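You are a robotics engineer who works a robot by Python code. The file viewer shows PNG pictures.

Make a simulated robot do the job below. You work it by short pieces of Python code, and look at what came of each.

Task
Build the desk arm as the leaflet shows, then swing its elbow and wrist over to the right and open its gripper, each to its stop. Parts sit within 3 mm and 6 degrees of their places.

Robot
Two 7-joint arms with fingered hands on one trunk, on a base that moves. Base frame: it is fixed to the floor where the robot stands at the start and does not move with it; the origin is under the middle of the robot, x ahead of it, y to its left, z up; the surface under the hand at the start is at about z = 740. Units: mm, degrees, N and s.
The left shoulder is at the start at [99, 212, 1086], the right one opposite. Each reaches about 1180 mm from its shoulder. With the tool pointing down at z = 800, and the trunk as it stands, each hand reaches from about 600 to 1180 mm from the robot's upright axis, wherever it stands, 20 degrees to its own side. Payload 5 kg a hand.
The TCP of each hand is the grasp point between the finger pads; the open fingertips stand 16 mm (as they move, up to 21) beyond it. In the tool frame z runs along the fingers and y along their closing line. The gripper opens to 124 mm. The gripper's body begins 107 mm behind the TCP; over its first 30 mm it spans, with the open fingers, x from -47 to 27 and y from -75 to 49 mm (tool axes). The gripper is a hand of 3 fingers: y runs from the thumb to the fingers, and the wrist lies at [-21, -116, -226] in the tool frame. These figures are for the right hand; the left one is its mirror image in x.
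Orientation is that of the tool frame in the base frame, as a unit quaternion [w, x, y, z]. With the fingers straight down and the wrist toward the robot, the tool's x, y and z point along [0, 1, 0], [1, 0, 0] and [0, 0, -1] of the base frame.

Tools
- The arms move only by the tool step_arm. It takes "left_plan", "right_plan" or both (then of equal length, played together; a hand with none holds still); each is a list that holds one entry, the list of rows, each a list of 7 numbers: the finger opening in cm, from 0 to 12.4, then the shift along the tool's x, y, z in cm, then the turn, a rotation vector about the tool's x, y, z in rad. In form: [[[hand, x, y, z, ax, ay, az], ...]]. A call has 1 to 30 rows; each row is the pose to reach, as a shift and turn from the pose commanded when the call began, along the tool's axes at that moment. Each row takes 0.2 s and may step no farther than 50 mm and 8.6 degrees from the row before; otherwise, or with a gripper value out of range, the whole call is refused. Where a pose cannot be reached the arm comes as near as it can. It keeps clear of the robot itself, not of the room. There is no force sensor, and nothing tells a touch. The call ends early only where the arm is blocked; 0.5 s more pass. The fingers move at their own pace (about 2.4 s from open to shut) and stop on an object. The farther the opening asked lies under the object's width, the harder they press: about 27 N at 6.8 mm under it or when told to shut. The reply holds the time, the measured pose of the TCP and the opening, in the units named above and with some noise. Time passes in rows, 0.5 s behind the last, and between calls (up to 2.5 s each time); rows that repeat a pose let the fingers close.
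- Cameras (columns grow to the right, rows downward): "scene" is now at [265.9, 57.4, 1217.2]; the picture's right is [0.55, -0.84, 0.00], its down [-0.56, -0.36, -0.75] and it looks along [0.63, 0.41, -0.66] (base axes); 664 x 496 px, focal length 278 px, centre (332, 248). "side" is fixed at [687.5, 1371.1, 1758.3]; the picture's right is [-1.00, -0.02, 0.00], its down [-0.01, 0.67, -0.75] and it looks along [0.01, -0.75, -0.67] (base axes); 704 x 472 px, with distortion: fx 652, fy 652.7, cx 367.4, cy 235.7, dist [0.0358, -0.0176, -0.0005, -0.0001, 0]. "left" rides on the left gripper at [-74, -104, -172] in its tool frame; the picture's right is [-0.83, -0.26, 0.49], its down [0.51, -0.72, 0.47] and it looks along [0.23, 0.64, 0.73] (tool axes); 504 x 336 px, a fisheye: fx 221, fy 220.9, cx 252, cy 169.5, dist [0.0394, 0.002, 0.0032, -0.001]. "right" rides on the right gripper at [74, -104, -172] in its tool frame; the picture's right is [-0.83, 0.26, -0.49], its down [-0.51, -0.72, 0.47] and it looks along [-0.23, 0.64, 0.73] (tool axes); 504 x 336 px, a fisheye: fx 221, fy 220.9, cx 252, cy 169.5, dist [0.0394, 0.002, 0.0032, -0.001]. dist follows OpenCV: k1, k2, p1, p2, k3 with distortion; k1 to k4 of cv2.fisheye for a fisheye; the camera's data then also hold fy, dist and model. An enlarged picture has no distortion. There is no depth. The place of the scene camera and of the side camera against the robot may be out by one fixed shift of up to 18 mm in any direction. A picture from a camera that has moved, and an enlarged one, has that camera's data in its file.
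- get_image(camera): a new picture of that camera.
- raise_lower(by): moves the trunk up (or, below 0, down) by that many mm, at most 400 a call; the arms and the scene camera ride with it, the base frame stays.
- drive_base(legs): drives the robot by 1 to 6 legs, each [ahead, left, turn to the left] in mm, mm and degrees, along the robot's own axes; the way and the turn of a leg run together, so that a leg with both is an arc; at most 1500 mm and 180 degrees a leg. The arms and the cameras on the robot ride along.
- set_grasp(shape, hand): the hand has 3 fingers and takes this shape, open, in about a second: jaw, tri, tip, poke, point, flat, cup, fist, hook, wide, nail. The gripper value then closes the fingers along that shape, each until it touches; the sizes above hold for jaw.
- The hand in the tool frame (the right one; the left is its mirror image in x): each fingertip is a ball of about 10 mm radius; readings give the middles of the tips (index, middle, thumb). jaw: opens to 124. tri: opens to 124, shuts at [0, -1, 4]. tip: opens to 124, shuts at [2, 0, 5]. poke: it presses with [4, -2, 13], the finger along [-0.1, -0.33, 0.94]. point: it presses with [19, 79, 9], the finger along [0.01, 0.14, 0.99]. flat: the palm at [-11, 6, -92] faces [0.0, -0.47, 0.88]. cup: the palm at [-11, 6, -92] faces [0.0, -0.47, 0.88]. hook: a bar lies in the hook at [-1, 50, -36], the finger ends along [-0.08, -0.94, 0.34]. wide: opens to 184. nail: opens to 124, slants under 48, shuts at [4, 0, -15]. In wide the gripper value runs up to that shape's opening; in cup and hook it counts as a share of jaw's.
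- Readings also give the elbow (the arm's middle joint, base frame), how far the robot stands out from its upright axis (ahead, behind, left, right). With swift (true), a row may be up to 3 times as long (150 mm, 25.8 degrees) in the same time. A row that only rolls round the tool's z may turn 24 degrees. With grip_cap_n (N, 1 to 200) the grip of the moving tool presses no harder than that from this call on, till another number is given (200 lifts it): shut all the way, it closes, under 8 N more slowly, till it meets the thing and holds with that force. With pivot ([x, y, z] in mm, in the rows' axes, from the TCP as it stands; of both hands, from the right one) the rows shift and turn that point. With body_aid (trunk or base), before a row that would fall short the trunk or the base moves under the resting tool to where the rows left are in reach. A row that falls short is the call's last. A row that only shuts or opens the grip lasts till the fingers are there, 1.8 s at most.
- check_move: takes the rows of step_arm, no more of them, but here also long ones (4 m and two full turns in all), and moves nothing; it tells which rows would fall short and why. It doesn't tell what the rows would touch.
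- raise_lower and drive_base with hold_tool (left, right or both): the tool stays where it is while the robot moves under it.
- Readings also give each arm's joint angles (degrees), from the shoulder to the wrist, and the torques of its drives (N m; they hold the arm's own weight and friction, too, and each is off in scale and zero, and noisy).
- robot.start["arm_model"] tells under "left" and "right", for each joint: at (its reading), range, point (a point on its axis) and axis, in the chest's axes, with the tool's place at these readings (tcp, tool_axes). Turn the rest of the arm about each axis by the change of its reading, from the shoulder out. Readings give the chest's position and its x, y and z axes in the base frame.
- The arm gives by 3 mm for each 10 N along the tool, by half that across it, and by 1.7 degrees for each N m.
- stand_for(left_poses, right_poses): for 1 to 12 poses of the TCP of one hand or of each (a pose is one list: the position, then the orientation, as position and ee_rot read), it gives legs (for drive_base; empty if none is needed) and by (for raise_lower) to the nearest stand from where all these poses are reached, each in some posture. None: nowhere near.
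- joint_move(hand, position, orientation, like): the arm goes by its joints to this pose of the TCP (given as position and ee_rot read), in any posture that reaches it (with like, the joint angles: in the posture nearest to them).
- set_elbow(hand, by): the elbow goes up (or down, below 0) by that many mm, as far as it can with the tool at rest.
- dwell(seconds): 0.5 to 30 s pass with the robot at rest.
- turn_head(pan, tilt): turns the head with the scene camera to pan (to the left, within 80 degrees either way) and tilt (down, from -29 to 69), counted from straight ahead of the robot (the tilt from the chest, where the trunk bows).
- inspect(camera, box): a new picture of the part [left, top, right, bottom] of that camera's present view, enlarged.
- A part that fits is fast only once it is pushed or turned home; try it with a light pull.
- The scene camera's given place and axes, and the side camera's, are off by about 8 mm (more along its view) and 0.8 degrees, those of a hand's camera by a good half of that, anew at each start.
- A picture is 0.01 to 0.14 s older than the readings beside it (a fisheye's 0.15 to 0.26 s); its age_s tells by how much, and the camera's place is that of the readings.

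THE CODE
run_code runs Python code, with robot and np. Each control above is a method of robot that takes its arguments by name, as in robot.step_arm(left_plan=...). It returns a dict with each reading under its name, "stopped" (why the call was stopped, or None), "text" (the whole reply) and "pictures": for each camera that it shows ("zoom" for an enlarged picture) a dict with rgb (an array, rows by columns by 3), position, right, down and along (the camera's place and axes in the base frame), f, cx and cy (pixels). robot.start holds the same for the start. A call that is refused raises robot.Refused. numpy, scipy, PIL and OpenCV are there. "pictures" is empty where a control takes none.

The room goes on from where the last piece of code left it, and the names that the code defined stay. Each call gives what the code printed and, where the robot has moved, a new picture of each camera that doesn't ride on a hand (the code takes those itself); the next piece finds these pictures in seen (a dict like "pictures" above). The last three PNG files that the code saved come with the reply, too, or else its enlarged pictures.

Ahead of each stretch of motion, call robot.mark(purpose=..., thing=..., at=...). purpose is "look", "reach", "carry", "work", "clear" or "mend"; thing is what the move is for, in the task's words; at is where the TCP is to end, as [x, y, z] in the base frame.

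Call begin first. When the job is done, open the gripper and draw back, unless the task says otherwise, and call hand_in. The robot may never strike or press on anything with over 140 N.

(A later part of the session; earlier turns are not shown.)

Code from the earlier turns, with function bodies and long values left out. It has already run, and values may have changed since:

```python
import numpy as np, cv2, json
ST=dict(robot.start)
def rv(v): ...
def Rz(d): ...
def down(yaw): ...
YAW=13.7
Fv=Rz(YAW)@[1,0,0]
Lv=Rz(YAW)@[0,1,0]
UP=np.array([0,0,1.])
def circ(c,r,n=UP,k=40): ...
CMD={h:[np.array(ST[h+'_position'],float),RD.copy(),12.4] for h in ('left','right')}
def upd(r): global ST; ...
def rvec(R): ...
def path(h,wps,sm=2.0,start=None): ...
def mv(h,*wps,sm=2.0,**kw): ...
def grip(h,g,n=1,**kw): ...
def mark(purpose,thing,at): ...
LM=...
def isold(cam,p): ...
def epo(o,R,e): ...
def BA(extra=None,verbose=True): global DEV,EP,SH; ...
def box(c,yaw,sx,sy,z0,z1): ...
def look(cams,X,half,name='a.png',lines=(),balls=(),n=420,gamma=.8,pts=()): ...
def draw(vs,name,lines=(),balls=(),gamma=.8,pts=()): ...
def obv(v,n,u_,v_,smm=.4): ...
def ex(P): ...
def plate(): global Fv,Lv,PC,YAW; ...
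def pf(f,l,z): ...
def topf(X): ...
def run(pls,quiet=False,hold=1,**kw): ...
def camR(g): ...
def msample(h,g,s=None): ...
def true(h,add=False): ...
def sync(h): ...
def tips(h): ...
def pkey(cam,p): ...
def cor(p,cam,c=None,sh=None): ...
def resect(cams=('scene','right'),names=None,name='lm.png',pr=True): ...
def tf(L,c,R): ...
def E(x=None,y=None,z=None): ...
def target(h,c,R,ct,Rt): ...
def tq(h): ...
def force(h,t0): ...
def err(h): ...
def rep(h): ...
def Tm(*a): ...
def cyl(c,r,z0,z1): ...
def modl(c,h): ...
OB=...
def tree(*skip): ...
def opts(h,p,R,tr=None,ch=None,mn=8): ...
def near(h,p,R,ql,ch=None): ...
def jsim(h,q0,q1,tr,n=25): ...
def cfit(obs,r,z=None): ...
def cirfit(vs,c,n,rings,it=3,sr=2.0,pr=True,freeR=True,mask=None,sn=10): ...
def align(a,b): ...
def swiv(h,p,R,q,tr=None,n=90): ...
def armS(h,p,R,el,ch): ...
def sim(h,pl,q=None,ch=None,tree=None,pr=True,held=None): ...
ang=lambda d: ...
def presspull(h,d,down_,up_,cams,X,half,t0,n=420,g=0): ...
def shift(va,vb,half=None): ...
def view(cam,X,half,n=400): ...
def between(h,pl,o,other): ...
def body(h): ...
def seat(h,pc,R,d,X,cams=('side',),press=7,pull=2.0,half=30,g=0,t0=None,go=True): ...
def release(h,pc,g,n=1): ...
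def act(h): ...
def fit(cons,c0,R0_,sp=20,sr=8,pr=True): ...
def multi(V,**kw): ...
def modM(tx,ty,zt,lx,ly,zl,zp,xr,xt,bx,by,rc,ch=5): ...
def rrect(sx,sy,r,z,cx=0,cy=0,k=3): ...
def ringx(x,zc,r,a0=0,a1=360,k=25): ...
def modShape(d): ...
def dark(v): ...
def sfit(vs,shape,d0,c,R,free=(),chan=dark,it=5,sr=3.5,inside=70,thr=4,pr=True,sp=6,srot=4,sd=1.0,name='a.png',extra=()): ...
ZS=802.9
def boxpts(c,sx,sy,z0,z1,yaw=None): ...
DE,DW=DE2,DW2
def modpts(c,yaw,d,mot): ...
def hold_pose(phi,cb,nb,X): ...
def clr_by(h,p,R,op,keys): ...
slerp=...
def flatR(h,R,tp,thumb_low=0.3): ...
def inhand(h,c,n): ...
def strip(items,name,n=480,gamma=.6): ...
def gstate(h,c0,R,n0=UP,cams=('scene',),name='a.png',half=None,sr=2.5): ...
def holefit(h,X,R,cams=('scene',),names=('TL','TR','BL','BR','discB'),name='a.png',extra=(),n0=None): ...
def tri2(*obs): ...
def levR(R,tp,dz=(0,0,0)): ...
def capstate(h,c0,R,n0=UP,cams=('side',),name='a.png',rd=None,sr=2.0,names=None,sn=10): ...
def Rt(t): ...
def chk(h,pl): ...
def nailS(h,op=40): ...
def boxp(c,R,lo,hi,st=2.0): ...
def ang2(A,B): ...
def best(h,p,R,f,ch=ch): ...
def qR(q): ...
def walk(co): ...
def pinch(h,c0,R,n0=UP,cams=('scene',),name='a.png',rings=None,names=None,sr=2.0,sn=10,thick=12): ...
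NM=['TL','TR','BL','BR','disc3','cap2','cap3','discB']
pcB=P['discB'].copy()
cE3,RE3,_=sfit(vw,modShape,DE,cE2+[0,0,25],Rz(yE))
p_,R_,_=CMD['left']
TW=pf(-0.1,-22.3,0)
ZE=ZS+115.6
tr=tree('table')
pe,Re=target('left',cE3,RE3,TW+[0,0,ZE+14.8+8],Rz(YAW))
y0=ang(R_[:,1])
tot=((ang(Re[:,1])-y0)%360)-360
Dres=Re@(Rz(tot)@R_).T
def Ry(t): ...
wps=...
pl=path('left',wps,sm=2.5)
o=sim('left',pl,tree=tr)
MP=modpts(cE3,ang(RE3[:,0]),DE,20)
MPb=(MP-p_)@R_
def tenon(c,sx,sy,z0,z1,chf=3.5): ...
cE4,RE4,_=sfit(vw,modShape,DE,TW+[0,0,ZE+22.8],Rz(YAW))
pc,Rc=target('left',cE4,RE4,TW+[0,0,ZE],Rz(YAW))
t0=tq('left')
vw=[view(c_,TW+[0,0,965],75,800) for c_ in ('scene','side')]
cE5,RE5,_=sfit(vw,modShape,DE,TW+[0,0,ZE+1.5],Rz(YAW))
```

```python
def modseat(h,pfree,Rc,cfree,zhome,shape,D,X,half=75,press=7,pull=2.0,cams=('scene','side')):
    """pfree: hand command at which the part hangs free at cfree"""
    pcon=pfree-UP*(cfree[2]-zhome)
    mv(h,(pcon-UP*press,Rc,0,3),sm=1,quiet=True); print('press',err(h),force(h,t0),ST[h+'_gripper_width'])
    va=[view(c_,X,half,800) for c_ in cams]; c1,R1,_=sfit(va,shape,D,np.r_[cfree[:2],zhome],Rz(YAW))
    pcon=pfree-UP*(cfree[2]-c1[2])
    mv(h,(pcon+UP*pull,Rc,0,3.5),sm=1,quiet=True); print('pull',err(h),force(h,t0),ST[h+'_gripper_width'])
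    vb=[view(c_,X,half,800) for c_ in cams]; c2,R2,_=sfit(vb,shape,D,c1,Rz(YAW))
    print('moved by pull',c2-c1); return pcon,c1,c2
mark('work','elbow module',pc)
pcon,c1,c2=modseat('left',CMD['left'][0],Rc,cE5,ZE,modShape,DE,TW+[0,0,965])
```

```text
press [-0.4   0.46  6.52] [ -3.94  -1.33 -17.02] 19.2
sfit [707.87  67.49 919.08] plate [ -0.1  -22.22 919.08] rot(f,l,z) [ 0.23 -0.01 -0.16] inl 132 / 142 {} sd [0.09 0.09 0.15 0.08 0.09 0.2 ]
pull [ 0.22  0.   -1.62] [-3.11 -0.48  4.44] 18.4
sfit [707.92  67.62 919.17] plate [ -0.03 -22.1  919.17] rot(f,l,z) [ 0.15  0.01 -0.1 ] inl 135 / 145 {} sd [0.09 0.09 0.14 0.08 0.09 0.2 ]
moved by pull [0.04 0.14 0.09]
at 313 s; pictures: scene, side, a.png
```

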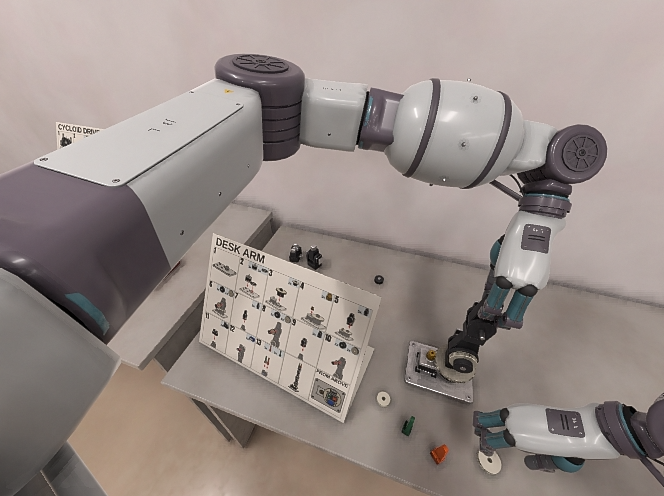

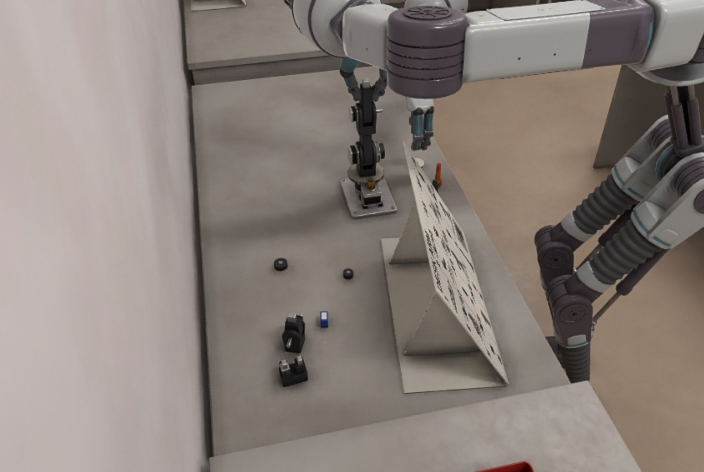

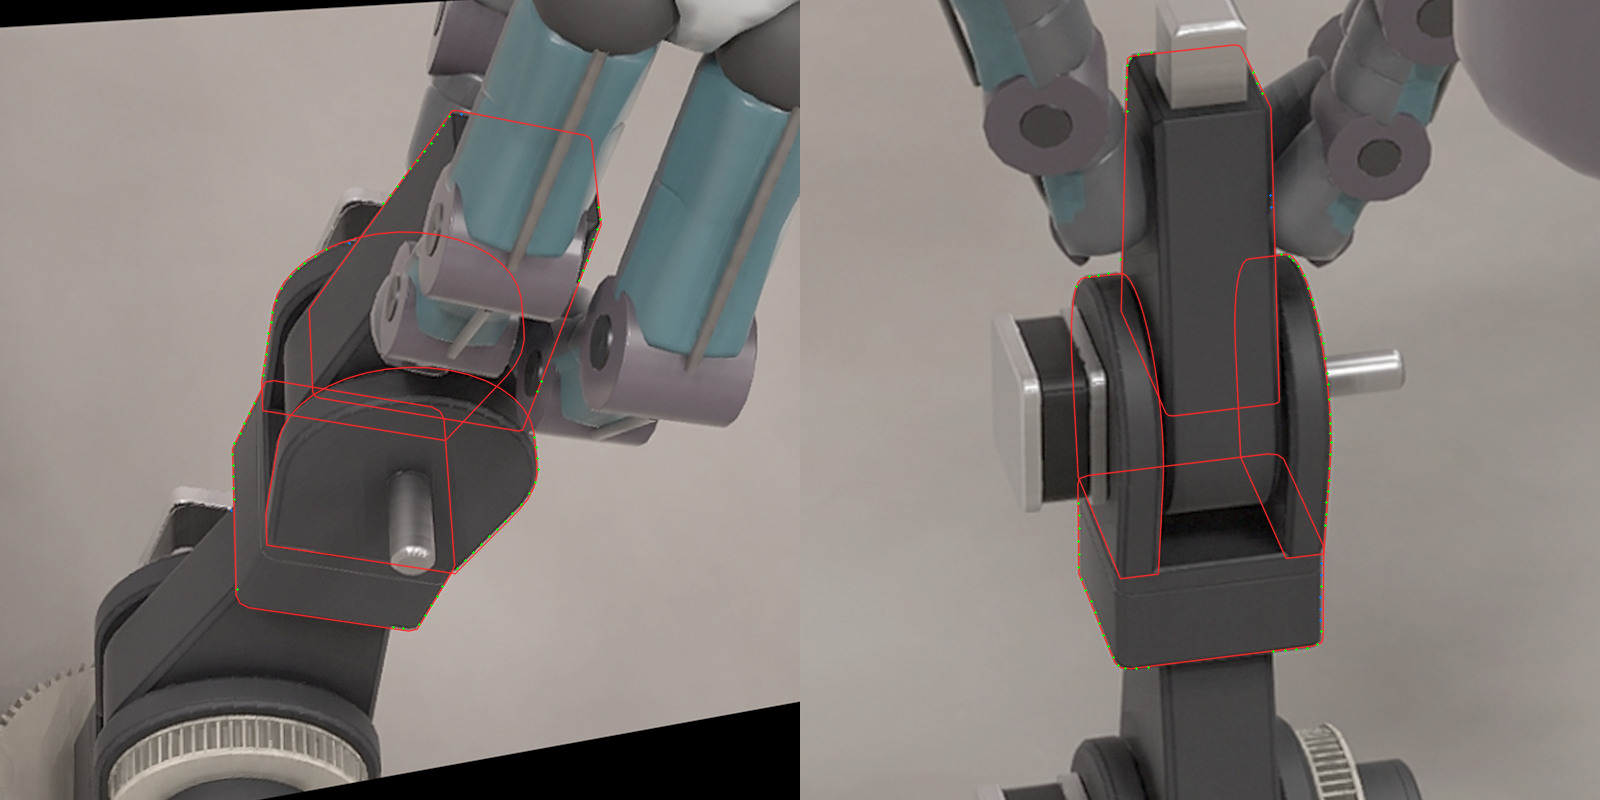

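```python
ZE=919.1; cEt=TW+[0,0,ZE]
OB['elbT']=modpts(cEt,YAW,DE,20); tr=tree('table')
pLw=np.array([850,260,1080.]); RLw=down(-115)
plL=[(pcon,Rc,0),(pcon,Rc,4.2),(pcon,Rc,4.2)]+path('left',[(pcon+UP*62,Rc,4.2,20),(pcon+UP*80+[40,50,0],slerp(Rc,RLw,.25),4.2,30),(pLw,RLw,4.2,38)],start=[pcon,Rc,4.2])
o=sim('left',plL,tree=tr); print([int(x[4]) for x in o])
mark('clear','elbow module',pLw)
run({'left':plL},hold=0,quiet=True)
mark('reach','middle pulley',pcB)
r=robot.set_grasp(shape='nail',hand='right'); upd(r); CMD['right'][2]=12.4
RgB=down(100); pg=pcB-RgB@np.array([3,-.5,-14]); pg[2]=760
mv('right',(pg+[0,0,20],RgB,4.8,12),(pg,RgB,4.8,7),sm=1.5)
resect(('scene','side','right'),names=NM,pr=False)
vs=look(['scene','right'],pcB,34,n=640); vl=list(vs.values())
cB,n,L=cirfit(vl,pcB,UP,[(4.35,0,1),(21,0,-1)],sn=.1)
pa,Ra=act('right'); tp=np.array(ST['right_fingertips'])@Ra.T+pa; print(pa-CMD['right'][0],tp-cB); draw(vl,'a.png',L,tp)
vs=look(['scene','side'],cEt+[0,0,47.7]-Fv*30,30,name='b.png',n=700,gamma=.7,lines=[circ(cEt+[0,0,47.7]-Fv*f_,r_,Fv) for f_,r_ in ((20,4),(38.7,3.2),(37.8,4),(20,23.7))])
```

```text
left 16 rows; end q [ 120.   41. -100.   78.  133.  -80.  -83.] elbow [ 542.  588. 1330.] maxerr 0.2 margin 23 hand 2 arm 86 dq 3
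[2, 8, 8, 7, 8, 11, 15, 19, 26, 42, 65, 93, 115, 99, 87, 83]
right t 321.1 cmd [580.49 -47.16 760.  ] err(f,l,z) [ 0.05 -1.13  1.56] rot [-0.1 -0.2  0.5] w 43.7 
  q [ 64.  57. -70. 115.  87. -57. -55.] el [ 356. -501. 1071.] tips [[2.6, 32.0, -14.3], [-13.1, -4.4, -58.8], [3.0, -32.0, -15.9]]
circle [577.7  -48.08 748.2 ] plate [-154.32 -102.96  748.2 ] normal(f,l,z) [-0.001, -0.0, 1.0] r [ 4.31 21.01] inliers 194 / 199 sd [0.03 0.03 0.05 0.11 0.1 ]
[-0.33 -1.72  1.33] [[ -5.93  30.22  27.37]
 [ 16.07  -2.66  71.95]
 [  5.31 -32.79  29.07]]
at 321 s; pictures: scene, side, lm.png, a.png, b.png
```

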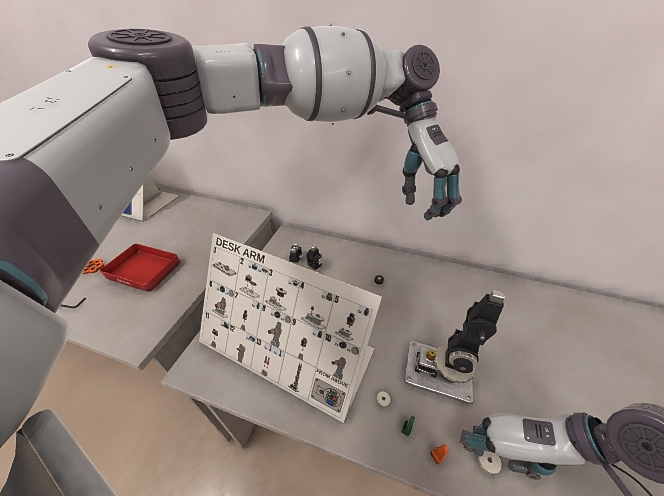

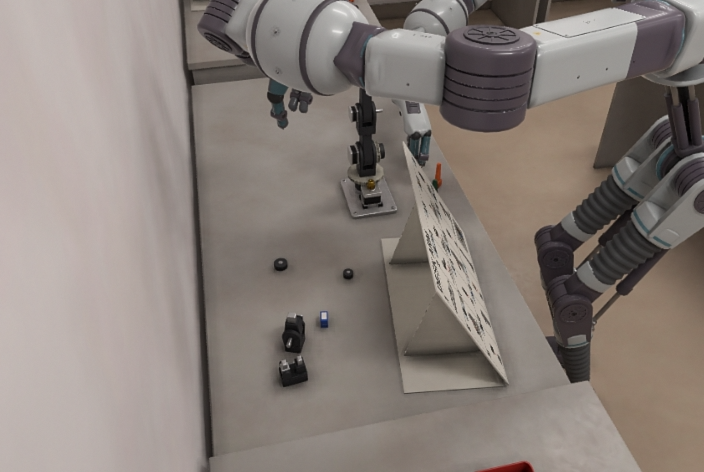

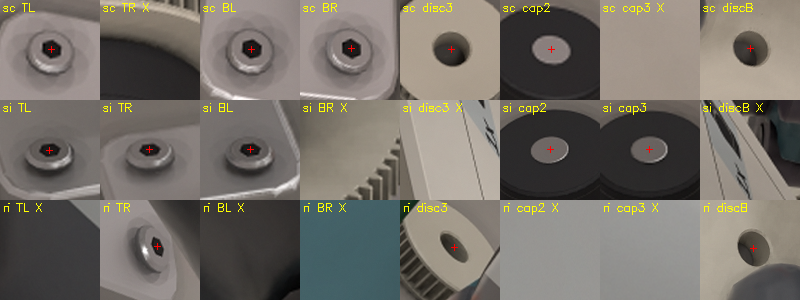

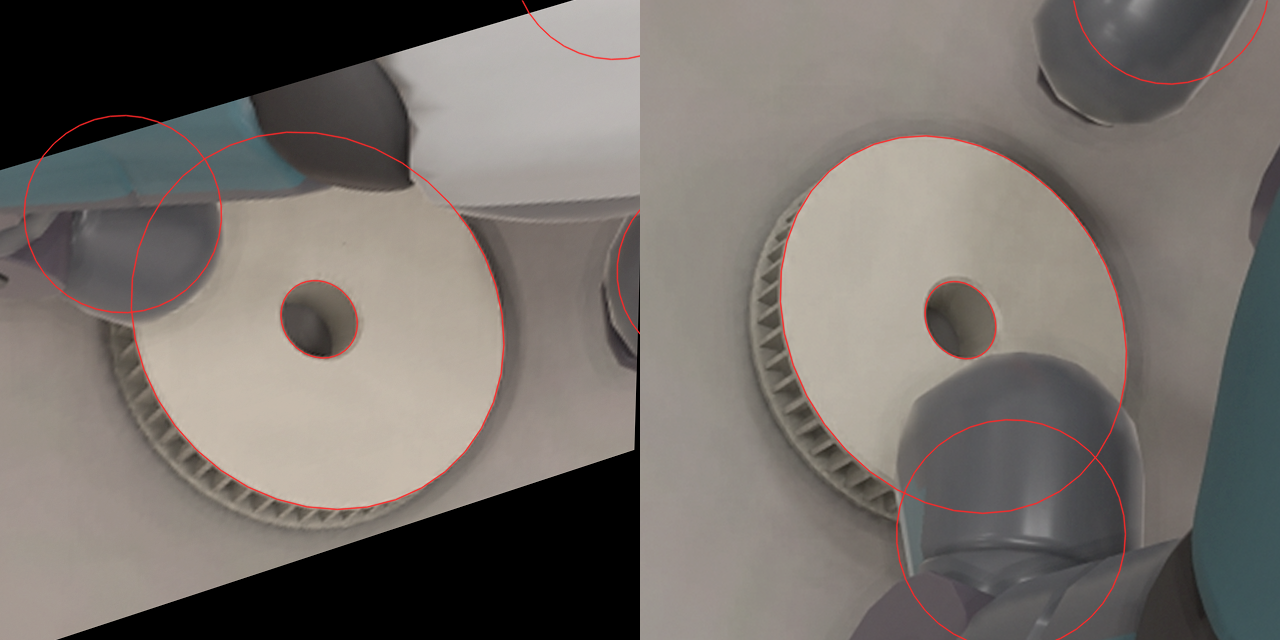

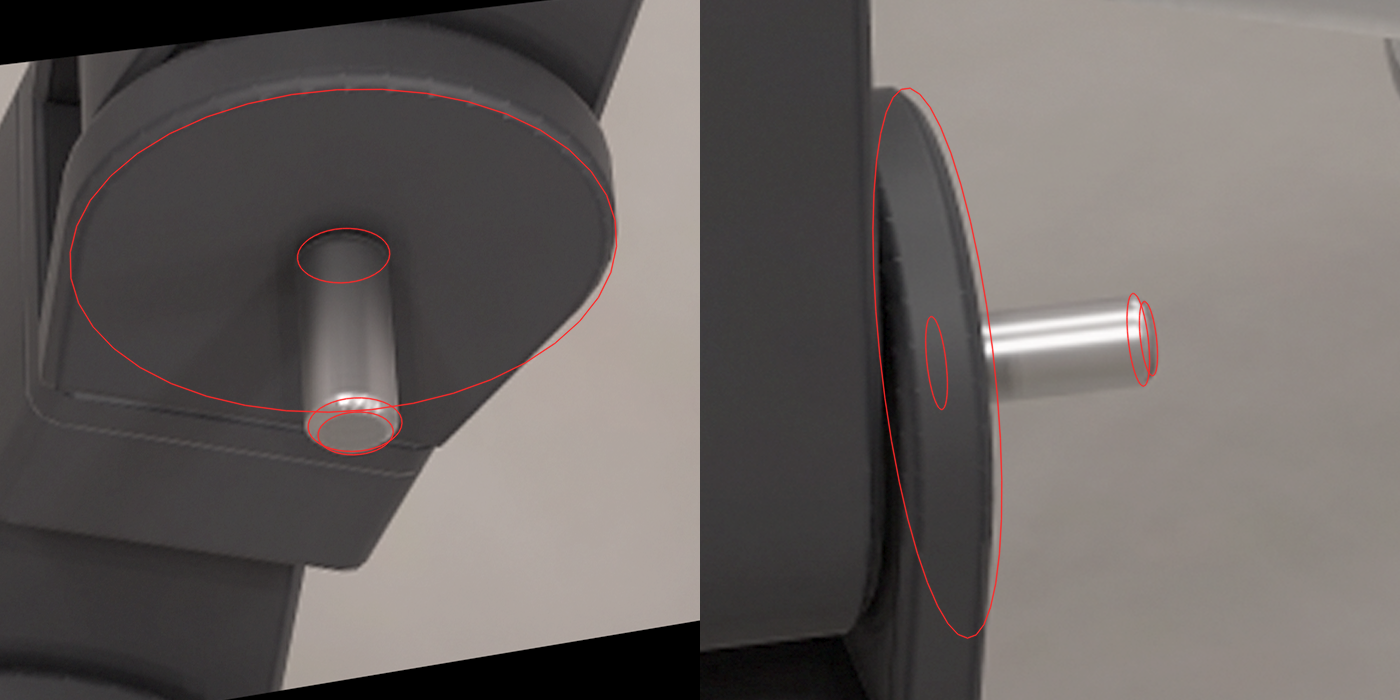

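```python
PIN2=cEt+[0,0,47.7]+Lv*.1
r=robot.get_image(camera='right'); print({k:v for k,v in r.items() if k not in('pictures',)})
pa,Ra=act('right'); tp=np.array(ST['right_fingertips'])@Ra.T+pa
vs=look(['scene','right','side'],tp[[0,2]].mean(0),50,n=640,balls=tp)
```

```text
{'stopped': None, 'text': 'taken', 'taken': ''}
at 321 s; pictures: a.png
```

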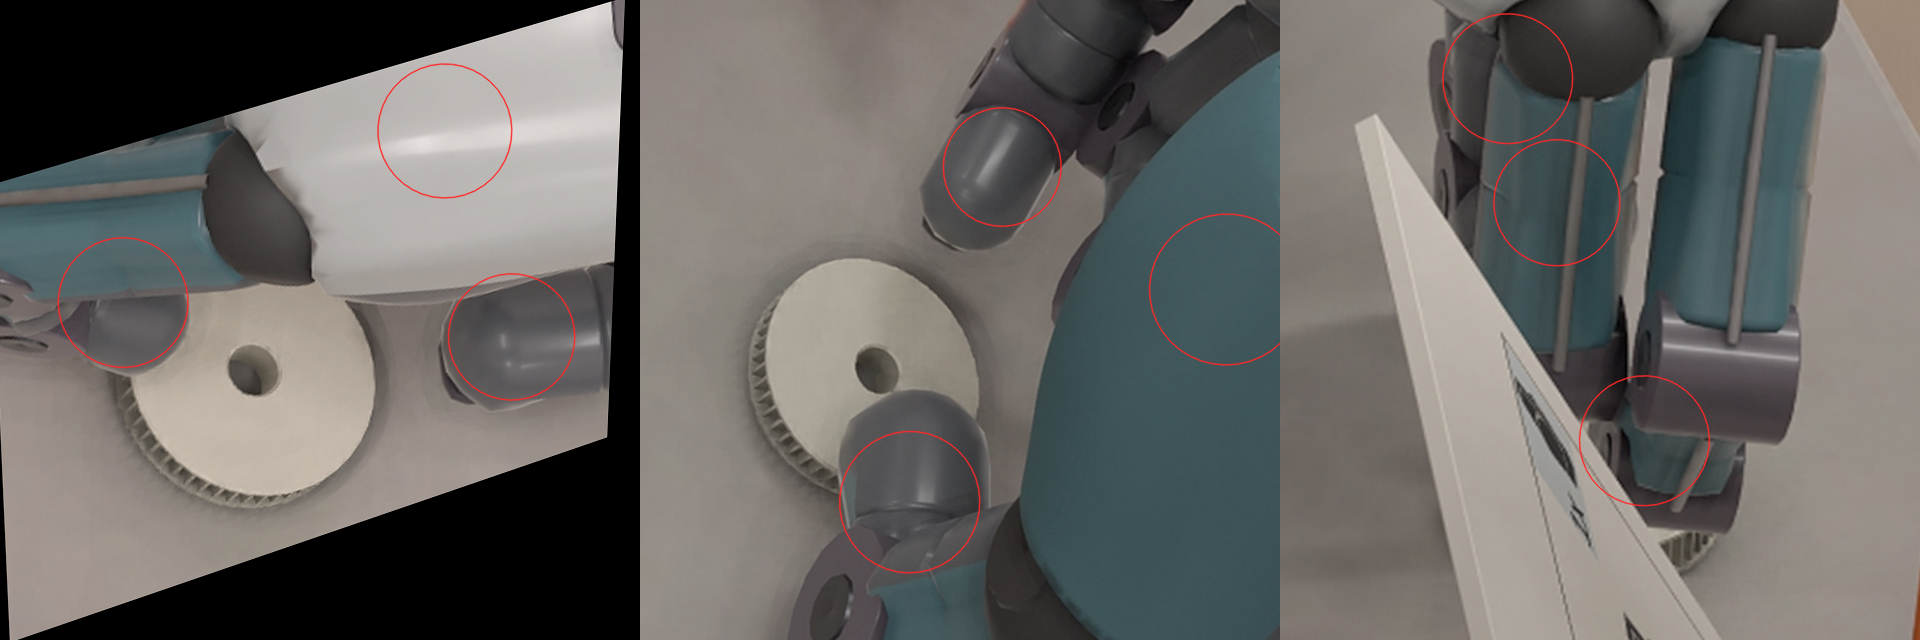

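```python
off=pa-CMD['right'][0]
RgB=down(100)@rv(np.radians([-1.2,0,0])); mid=np.array([2.8,-.3,-15.1])
pg=cB-RgB@mid-off*[1,1,0]; pg[2]=740+22.5-15.1-1.0
mv('right',(pg,RgB,4.8,7),sm=1.2)
resect(('scene','right'),names=NM,pr=False)
pa,Ra=act('right'); tp=np.array(ST['right_fingertips'])@Ra.T+pa; print(pa-CMD['right'][0],(tp-cB)@Rz(100))
vs=look(['scene','right'],cB+[0,0,6],46,n=640,balls=tp)
```

```text
right t 322.3 cmd [580.68 -45.27 746.4 ] err(f,l,z) [ 0.19 -1.45  0.34] rot [ 0.1 -0.1  0.2] w 48.6 
  q [ 62.  56. -70. 114.  88. -55. -58.] el [ 353. -500. 1066.] tips [[3.4, 34.1, -14.2], [-12.2, -3.9, -56.8], [2.5, -35.5, -16.2]]
[ 0.11 -0.64 -0.48] [[ 35.38   0.1   12.64]
 [ -3.46 -15.59  54.44]
 [-34.24  -1.02  13.16]]
at 322 s; pictures: scene, side, lm.png, a.png
```

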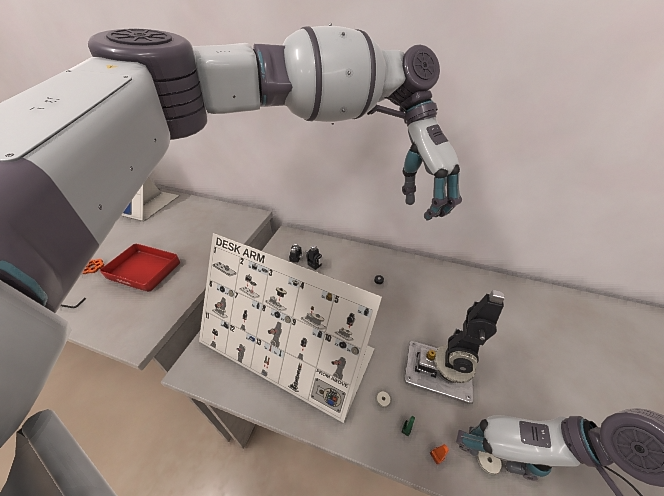

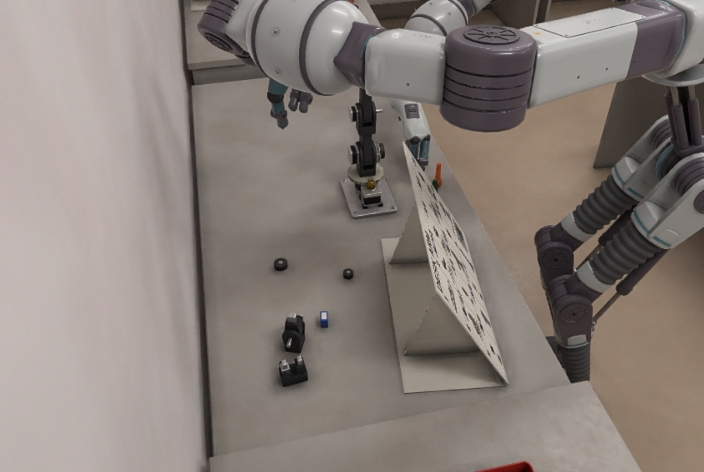

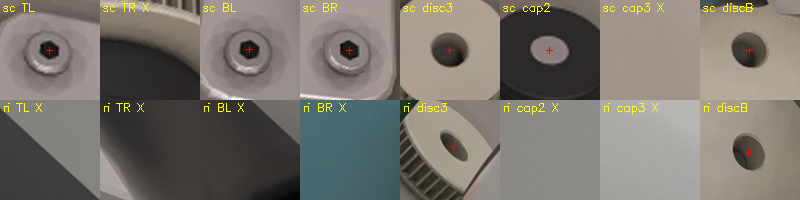

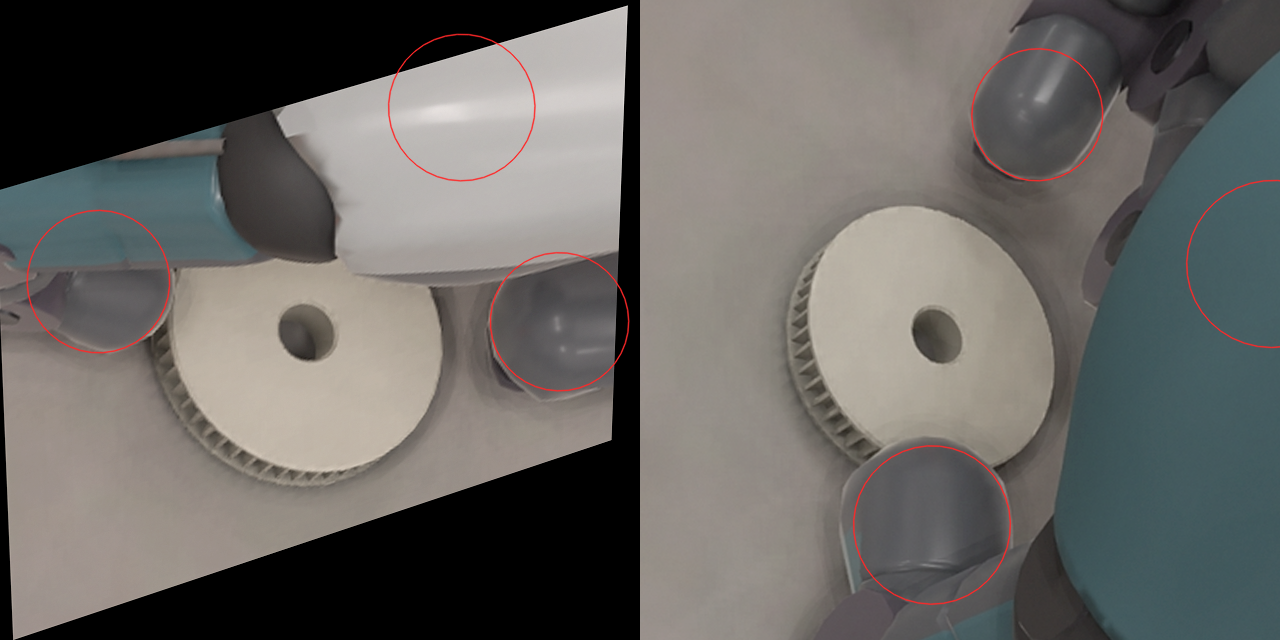

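```python
pg=CMD['right'][0]+Rz(100)@np.array([-.6,.4,0])+[0,0,-11.2]
mv('right',(pg,RgB,4.8,4.5),sm=1,hold=0,quiet=True)
grip('right',0,n=4,hold=0,grip_cap_n=5)
assert 30<ST['right_gripper_width']<43
LM.pop('discB'); NM=[k for k in NM if k!='discB']
mark('carry','middle pulley',PIN2-Fv*20)
mv('right',(pg+[0,0,4],None,0,3),(pg+[0,0,16],None,0,7),sm=1)
c,n,cb,nb=pinch('right',cB+[0,0,13],21,rings=[(4.35,0,1),(21,0,-1)],names=NM,sr=3,thick=8.5)
```

```text
right t 325.2 cmd [580.39 -45.93 735.2 ] err(f,l,z) [-1.01 -1.23  0.46] rot [ 0.1 -0.1  0.4] w 35.8 
  q [ 62.  56. -70. 113.  88. -55. -58.] el [ 355. -498. 1062.] tips [[3.8, 27.0, -15.3], [-13.5, -4.8, -68.1], [3.5, -29.2, -16.1]]
right t 326.5 cmd [580.39 -45.93 751.2 ] err(f,l,z) [-0.92 -0.91 -0.21] rot [ 0.  -0.2  0.2] w 35.8 
  q [ 62.  56. -69. 114.  88. -56. -57.] el [ 355. -503. 1065.] tips [[3.8, 27.0, -15.3], [-11.4, -4.1, -68.6], [2.6, -29.5, -17.4]]
circle [577.26 -48.94 761.98] plate [-154.95 -103.69  761.98] normal(f,l,z) [0.004, -0.007, 1.0] r [ 4.35 21.1 ] inliers 109 / 152 sd [0.07 0.05 0.09 0.37 0.48]
hand err [-0.71 -2.59 -0.36] tips (radial,height) [(26.8, 4.4), (14.2, 57.5), (29.8, 5.9)] in hand [  2.41   0.21 -11.15] [-0.008, 0.011, -1.0]
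at 327 s; pictures: scene, side, lm.png, a.png
```

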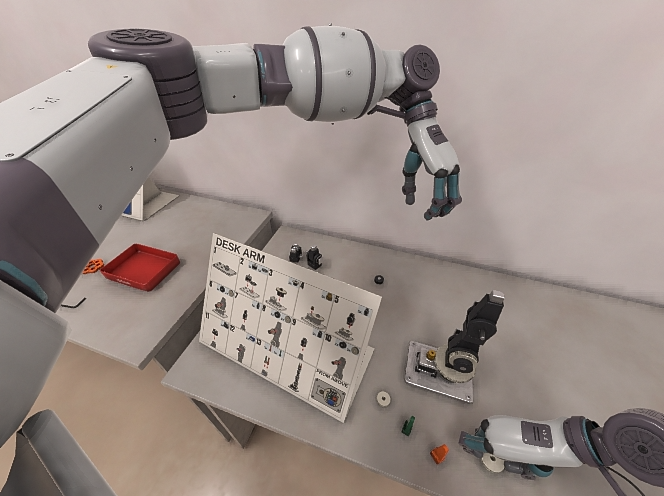

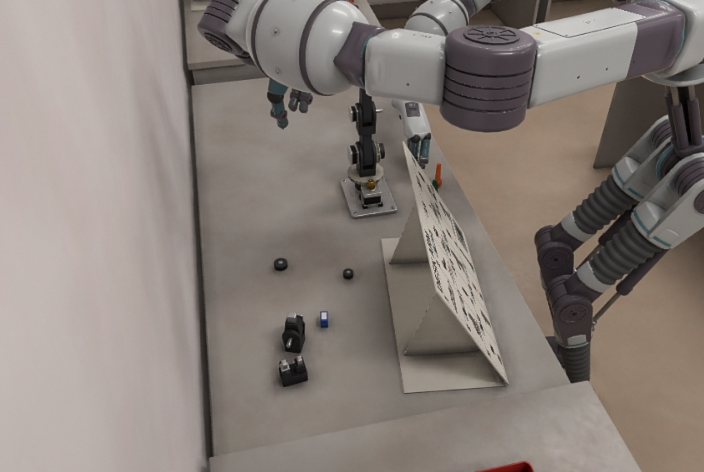

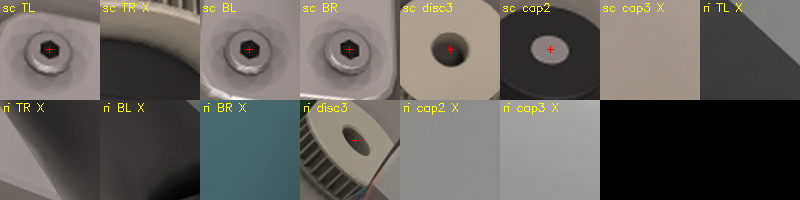

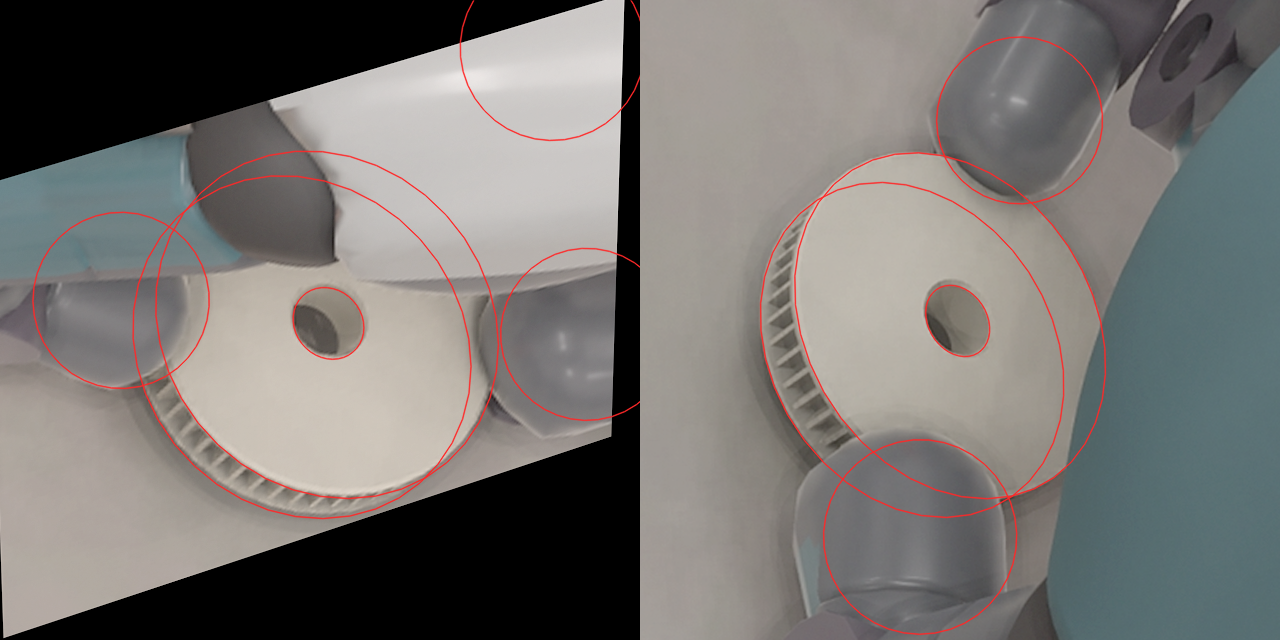

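```python
cb=np.array([2.9,-.7,-12.0]); nb=np.array([0,0.005,-1.])
p2,R2,_=CMD['right']; pe,Re=hold_pose(160,cb,nb,PIN2-Fv*54)
plR=path('right',[(p2+[5,0,50],R2,0,18),(np.array([615,-25,900.]),slerp(R2,Re,.45),0,24,6.5),(pe-Fv*14-Lv*20-UP*4,Re,0,20,6.5),(pe,Re,0,10)],sm=2.5)
oR=sim('right',plR,tree=tr,held=42); print([int(x[4]) for x in oR]); print([int(x[3]) for x in oR]); print([int(x[0][5]) for x in oR]); chk('right',plR)
assert min(x[3] for x in oR)>2
run({'right':plR[:4]},hold=0,quiet=True); assert ST['right_gripper_width']>33
run({'right':plR[4:]})
def axfit(h,X,R,PIN,rings,thick,cams=('scene','side'),sr=2.5,hand=False):
    resect(cams,pr=False,names=NM)
    cs=tuple(cams)+((h,) if hand else ())
    vs=look(cs,X+Fv*6,R+12,n=640); vl=[v for v in vs.values() if v]
    c,n,L=cirfit(vl,X,-Fv,rings,sr=sr,it=4); print('near',topf(c)-topf(PIN),'far',topf(c-thick*n)-topf(PIN))
    draw(vl,'a.png',L+[circ(c-thick*n,R,n),circ(c-thick*n,4.7,n),np.array([PIN-Fv*20,PIN-Fv*65]),circ(PIN-Fv*38.7,3.2,Fv)],gamma=.7); return c,n,vl
c,n,vl=axfit('right',PIN2-Fv*55,21,PIN2,[(4.6,0,1),(21,0,-1)],8.5,hand=True)
```

```text
right 23 rows; end q [ 44.  55. -57. 137.  -1. -25. -57.] elbow [ 287. -496. 1014.] maxerr 0.2 margin 4 hand 7 arm 162 dq 8
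[30, 31, 36, 42, 47, 52, 58, 62, 58, 56, 56, 55, 55, 44, 33, 23, 15, 8, 7, 9, 10, 7, 6]
[29, 28, 27, 25, 23, 20, 16, 13, 11, 8, 6, 5, 4, 3, 3, 3, 4, 5, 5, 6, 6, 7, 7]
[-55, -56, -57, -57, -56, -54, -51, -49, -47, -45, -43, -40, -38, -36, -34, -32, -29, -26, -24, -23, -24, -25, -25]
every row is in reach
right fingertips at the last pose, as now bent (base frame): [[646.0, 78.0, 956.0], [600.0, 42.0, 982.0], [658.0, 27.0, 977.0]]
right t 331.9 cmd [666.7   59.03 969.27] err(f,l,z) [ 0.48 -0.68  0.67] rot [-0.1  0.2  0.3] w 35.6 
  q [ 45.  55. -57. 137.  -0. -25. -58.] el [ 287. -498. 1014.] tips [[3.8, 27.0, -15.3], [-11.4, -4.1, -68.6], [2.6, -29.5, -17.4]]
circle [654.62  53.92 968.03] plate [-55.05 -22.53 968.03] normal(f,l,z) [-0.999, 0.047, -0.004] r [ 4.58 20.78] inliers 142 / 169 sd [0.04 0.06 0.04 0.2  0.22]
near [-54.95  -0.33   1.23] far [-46.46  -0.73   1.26]
at 332 s; pictures: scene, side, lm.png, a.png
```

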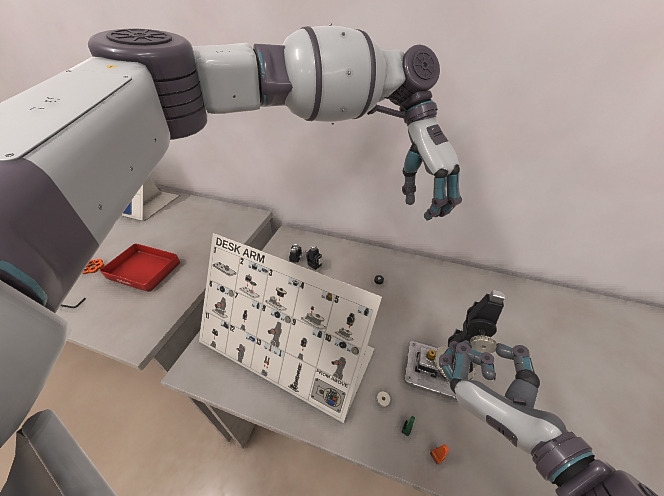

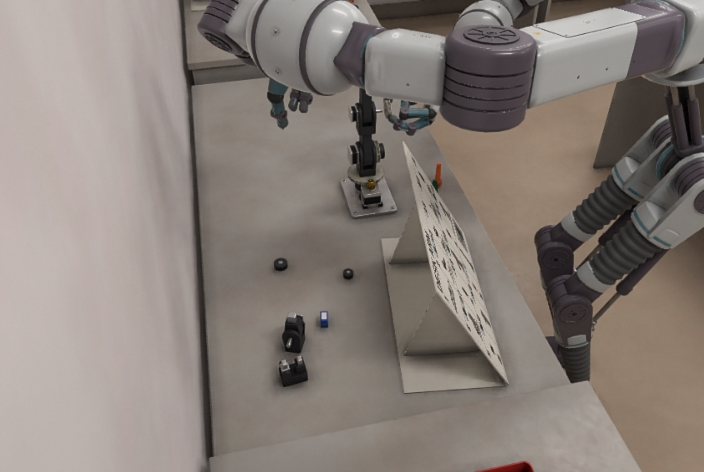

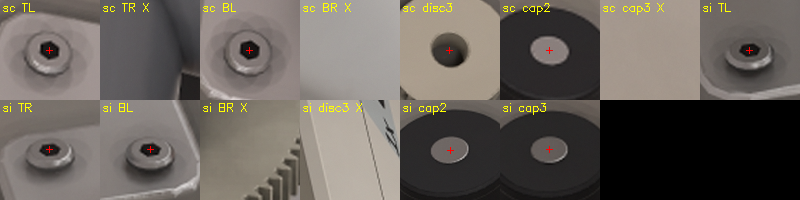

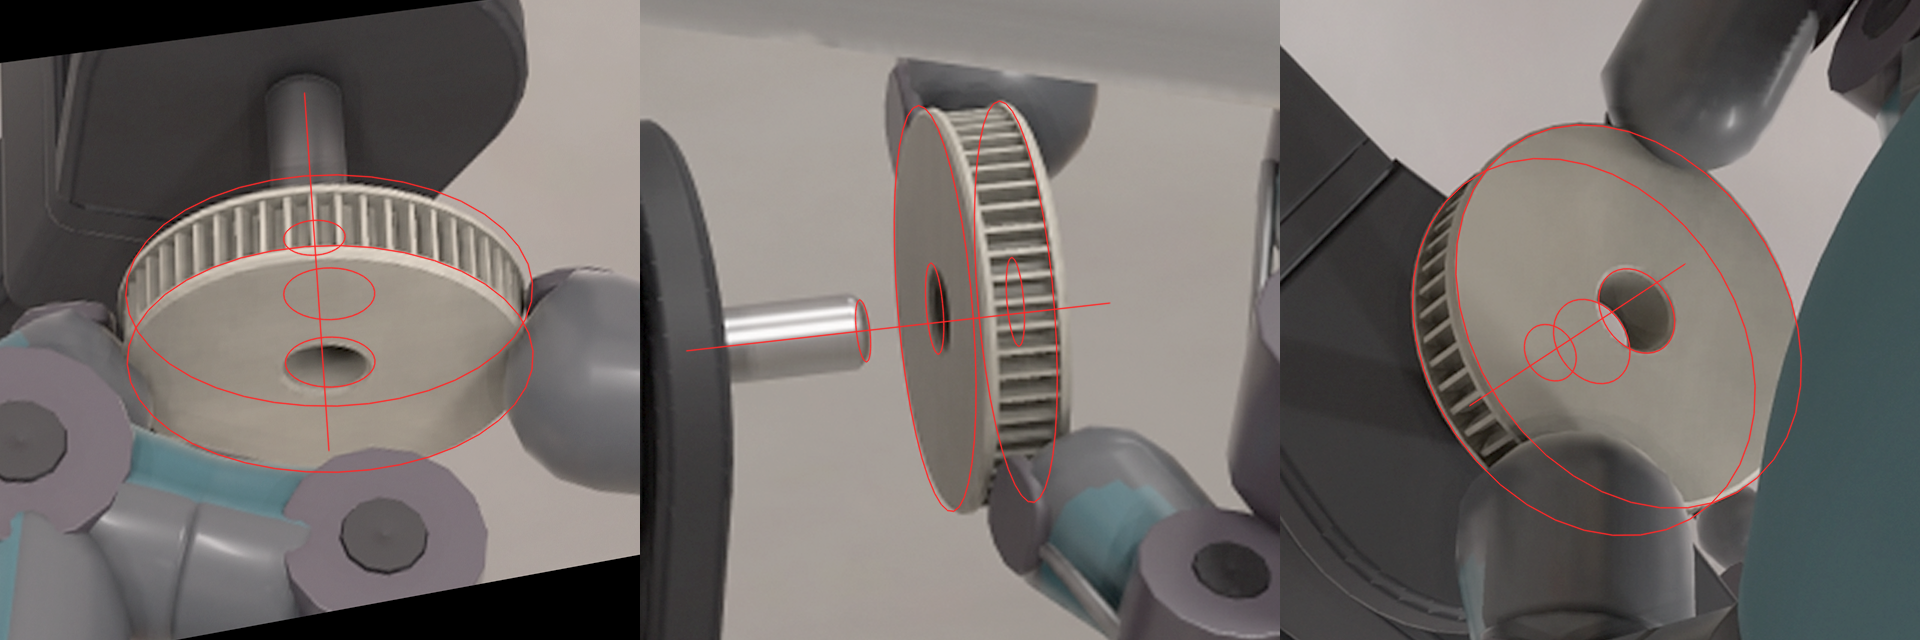

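```python
def holes(X,PIN,thick,rn,rf,pn=1,n0=None,half=14,cams=('scene','side')):
    """near ring seen by the scene camera, far ring by the side camera"""
    n0=-Fv if n0 is None else n0
    vl=[view(cams[0],X,half,600),view(cams[1],X-thick*n0,half,600)]
    def msk(v,Y): return ((Y-X)@n0>-thick/2)!=(v is vl[0])
    c,n,L=cirfit(vl,X,n0,[(rn,0,pn),(rf,-thick,1)],sr=1.6,it=4,sn=.01,mask=msk,pr=False)
    print('near',topf(c)-topf(PIN),'far',topf(c-thick*n)-topf(PIN))
    draw(vl,'a.png',L+[np.array([PIN-Fv*20,PIN-Fv*70]),circ(PIN-Fv*38.7,3.2,Fv)],gamma=.7); return c
c=holes(PIN2-Fv*55.4+UP*.9-Lv*.2,PIN2,8.7,4.4,4.7)
```

```text
near [-55.48   0.12   1.02] far [-46.78   0.12   1.02]
at 332 s; pictures: a.png
```

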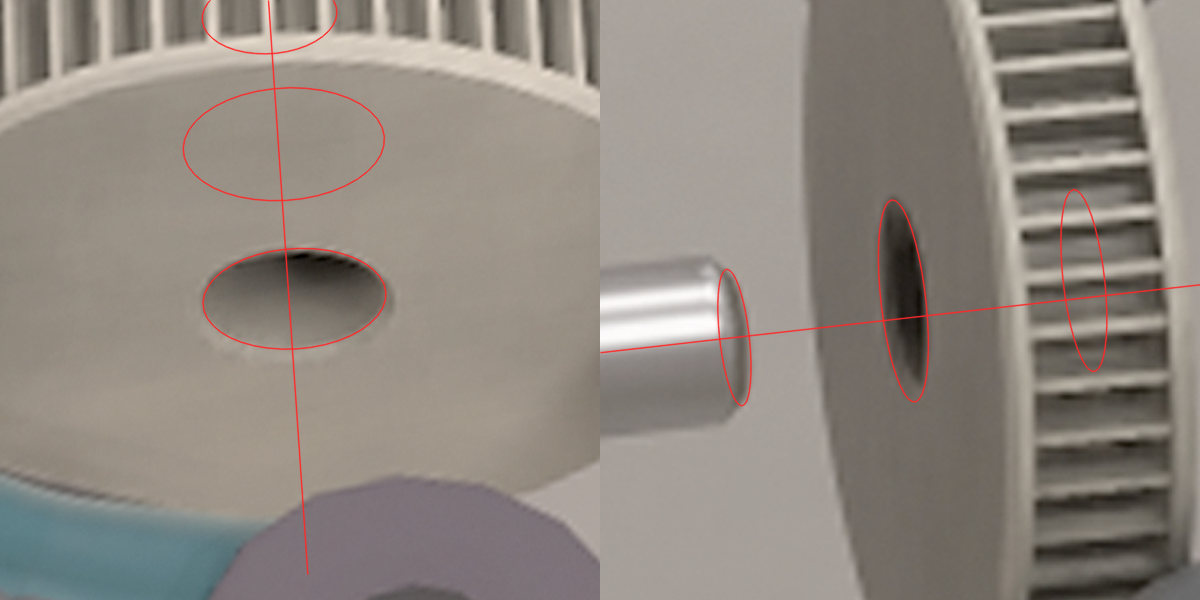

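```python
p2,Rc,_=CMD['right']; pc=p2-UP*1.0-Lv*.1; t0=tq('right')
mv('right',(pc+Fv*5,Rc,0,4),(pc+Fv*14,Rc,0,3),sm=1)
print(force('right',t0))
vl=[view(c_,PIN2-Fv*40,30,700) for c_ in ('scene','side')]
c2,n2,L=cirfit(vl[:1],c+Fv*14-UP,-Fv,[(4.6,0,1)],sr=1.5,sn=.01,freeR=False); print(topf(c2)-topf(PIN2))
draw(vl,'a.png',[circ(c+Fv*14-UP,21,Fv),circ(c+Fv*22.7-UP,21,Fv),circ(c+Fv*14-UP,4.6,Fv)],gamma=.7)
```

```text
right t 333.4 cmd [680.31  62.31 968.27] err(f,l,z) [-1.2  -0.54  0.69] rot [-0.2  0.1  0.3] w 35.6 
  q [ 47.  54. -58. 135.   1. -25. -58.] el [ 298. -494. 1014.] tips [[3.8, 27.0, -15.3], [-11.4, -4.1, -68.6], [2.6, -29.5, -17.4]]
[ 3.07  1.99 -0.7 ]
circle [666.9   57.17 966.56] plate [-42.35 -22.35 966.56] normal(f,l,z) [-1.0, -0.0, -0.0] r [4.19] inliers 55 / 56 sd [6.18 1.53 7.75 0.01 0.01]
[-42.25  -0.15  -0.24]
at 333 s; pictures: scene, side, a.png
```

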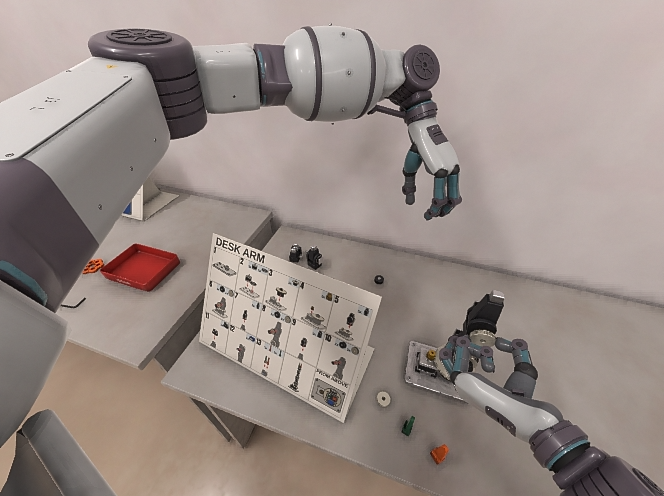

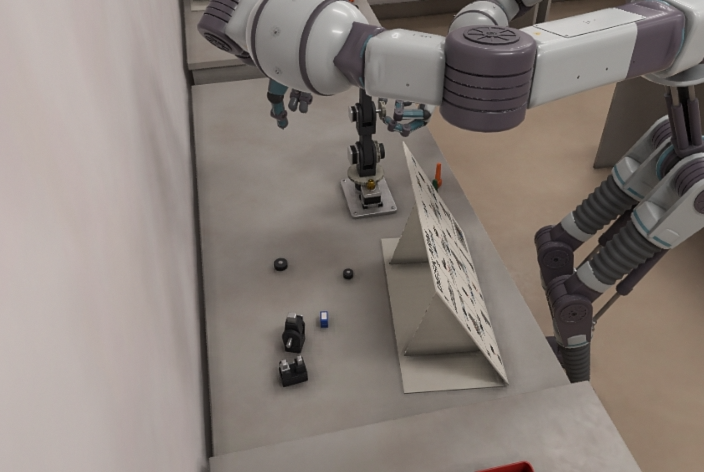

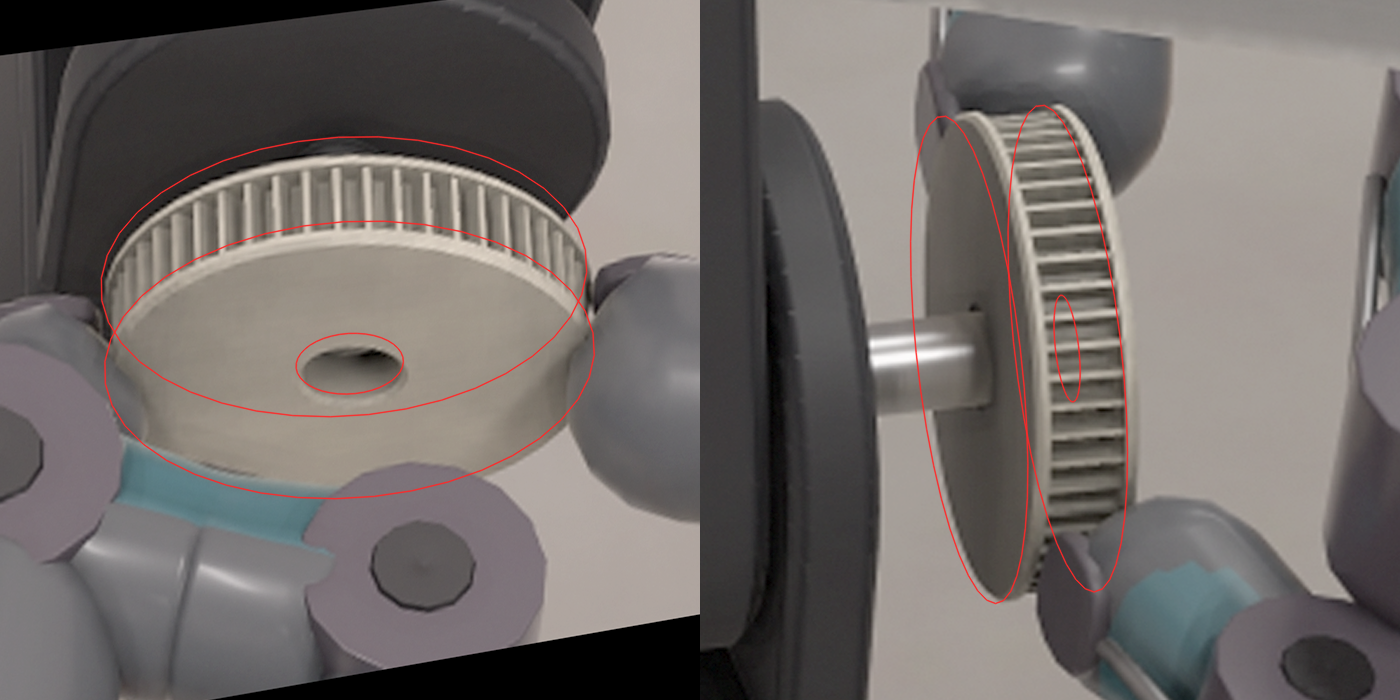

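```python
pcon=pc+Fv*(14+13.6)-UP*.3
mark('work','middle pulley',pcon)
mv('right',(pcon,Rc,0,4),(pcon+Fv*4,Rc,0,2),sm=1)
print(force('right',t0))
def seatview(PIN,R,fs,name='a.png',half=None):
    vl=[view(c_,PIN-Fv*np.mean(fs),half or R+9,700) for c_ in ('scene','side')]
    draw(vl,name,[circ(PIN-Fv*f_,R,Fv) for f_ in fs]+[circ(PIN-Fv*max(fs),4.75,Fv),circ(PIN-Fv*38.7,3.2,Fv)],gamma=.7); return vl
va=seatview(PIN2,21,(20.3,29))
```

```text
right t 335.1 cmd [697.39  66.56 967.97] err(f,l,z) [-3.26 -0.21  0.51] rot [-0.   0.1  0.4] w 35.9 
  q [ 49.  53. -59. 134.   2. -25. -59.] el [ 312. -488. 1015.] tips [[3.8, 27.0, -15.3], [-11.4, -4.1, -68.6], [1.6, -28.8, -16.9]]
[ 9.81  3.45 -0.73]
at 335 s; pictures: scene, side, a.png
```

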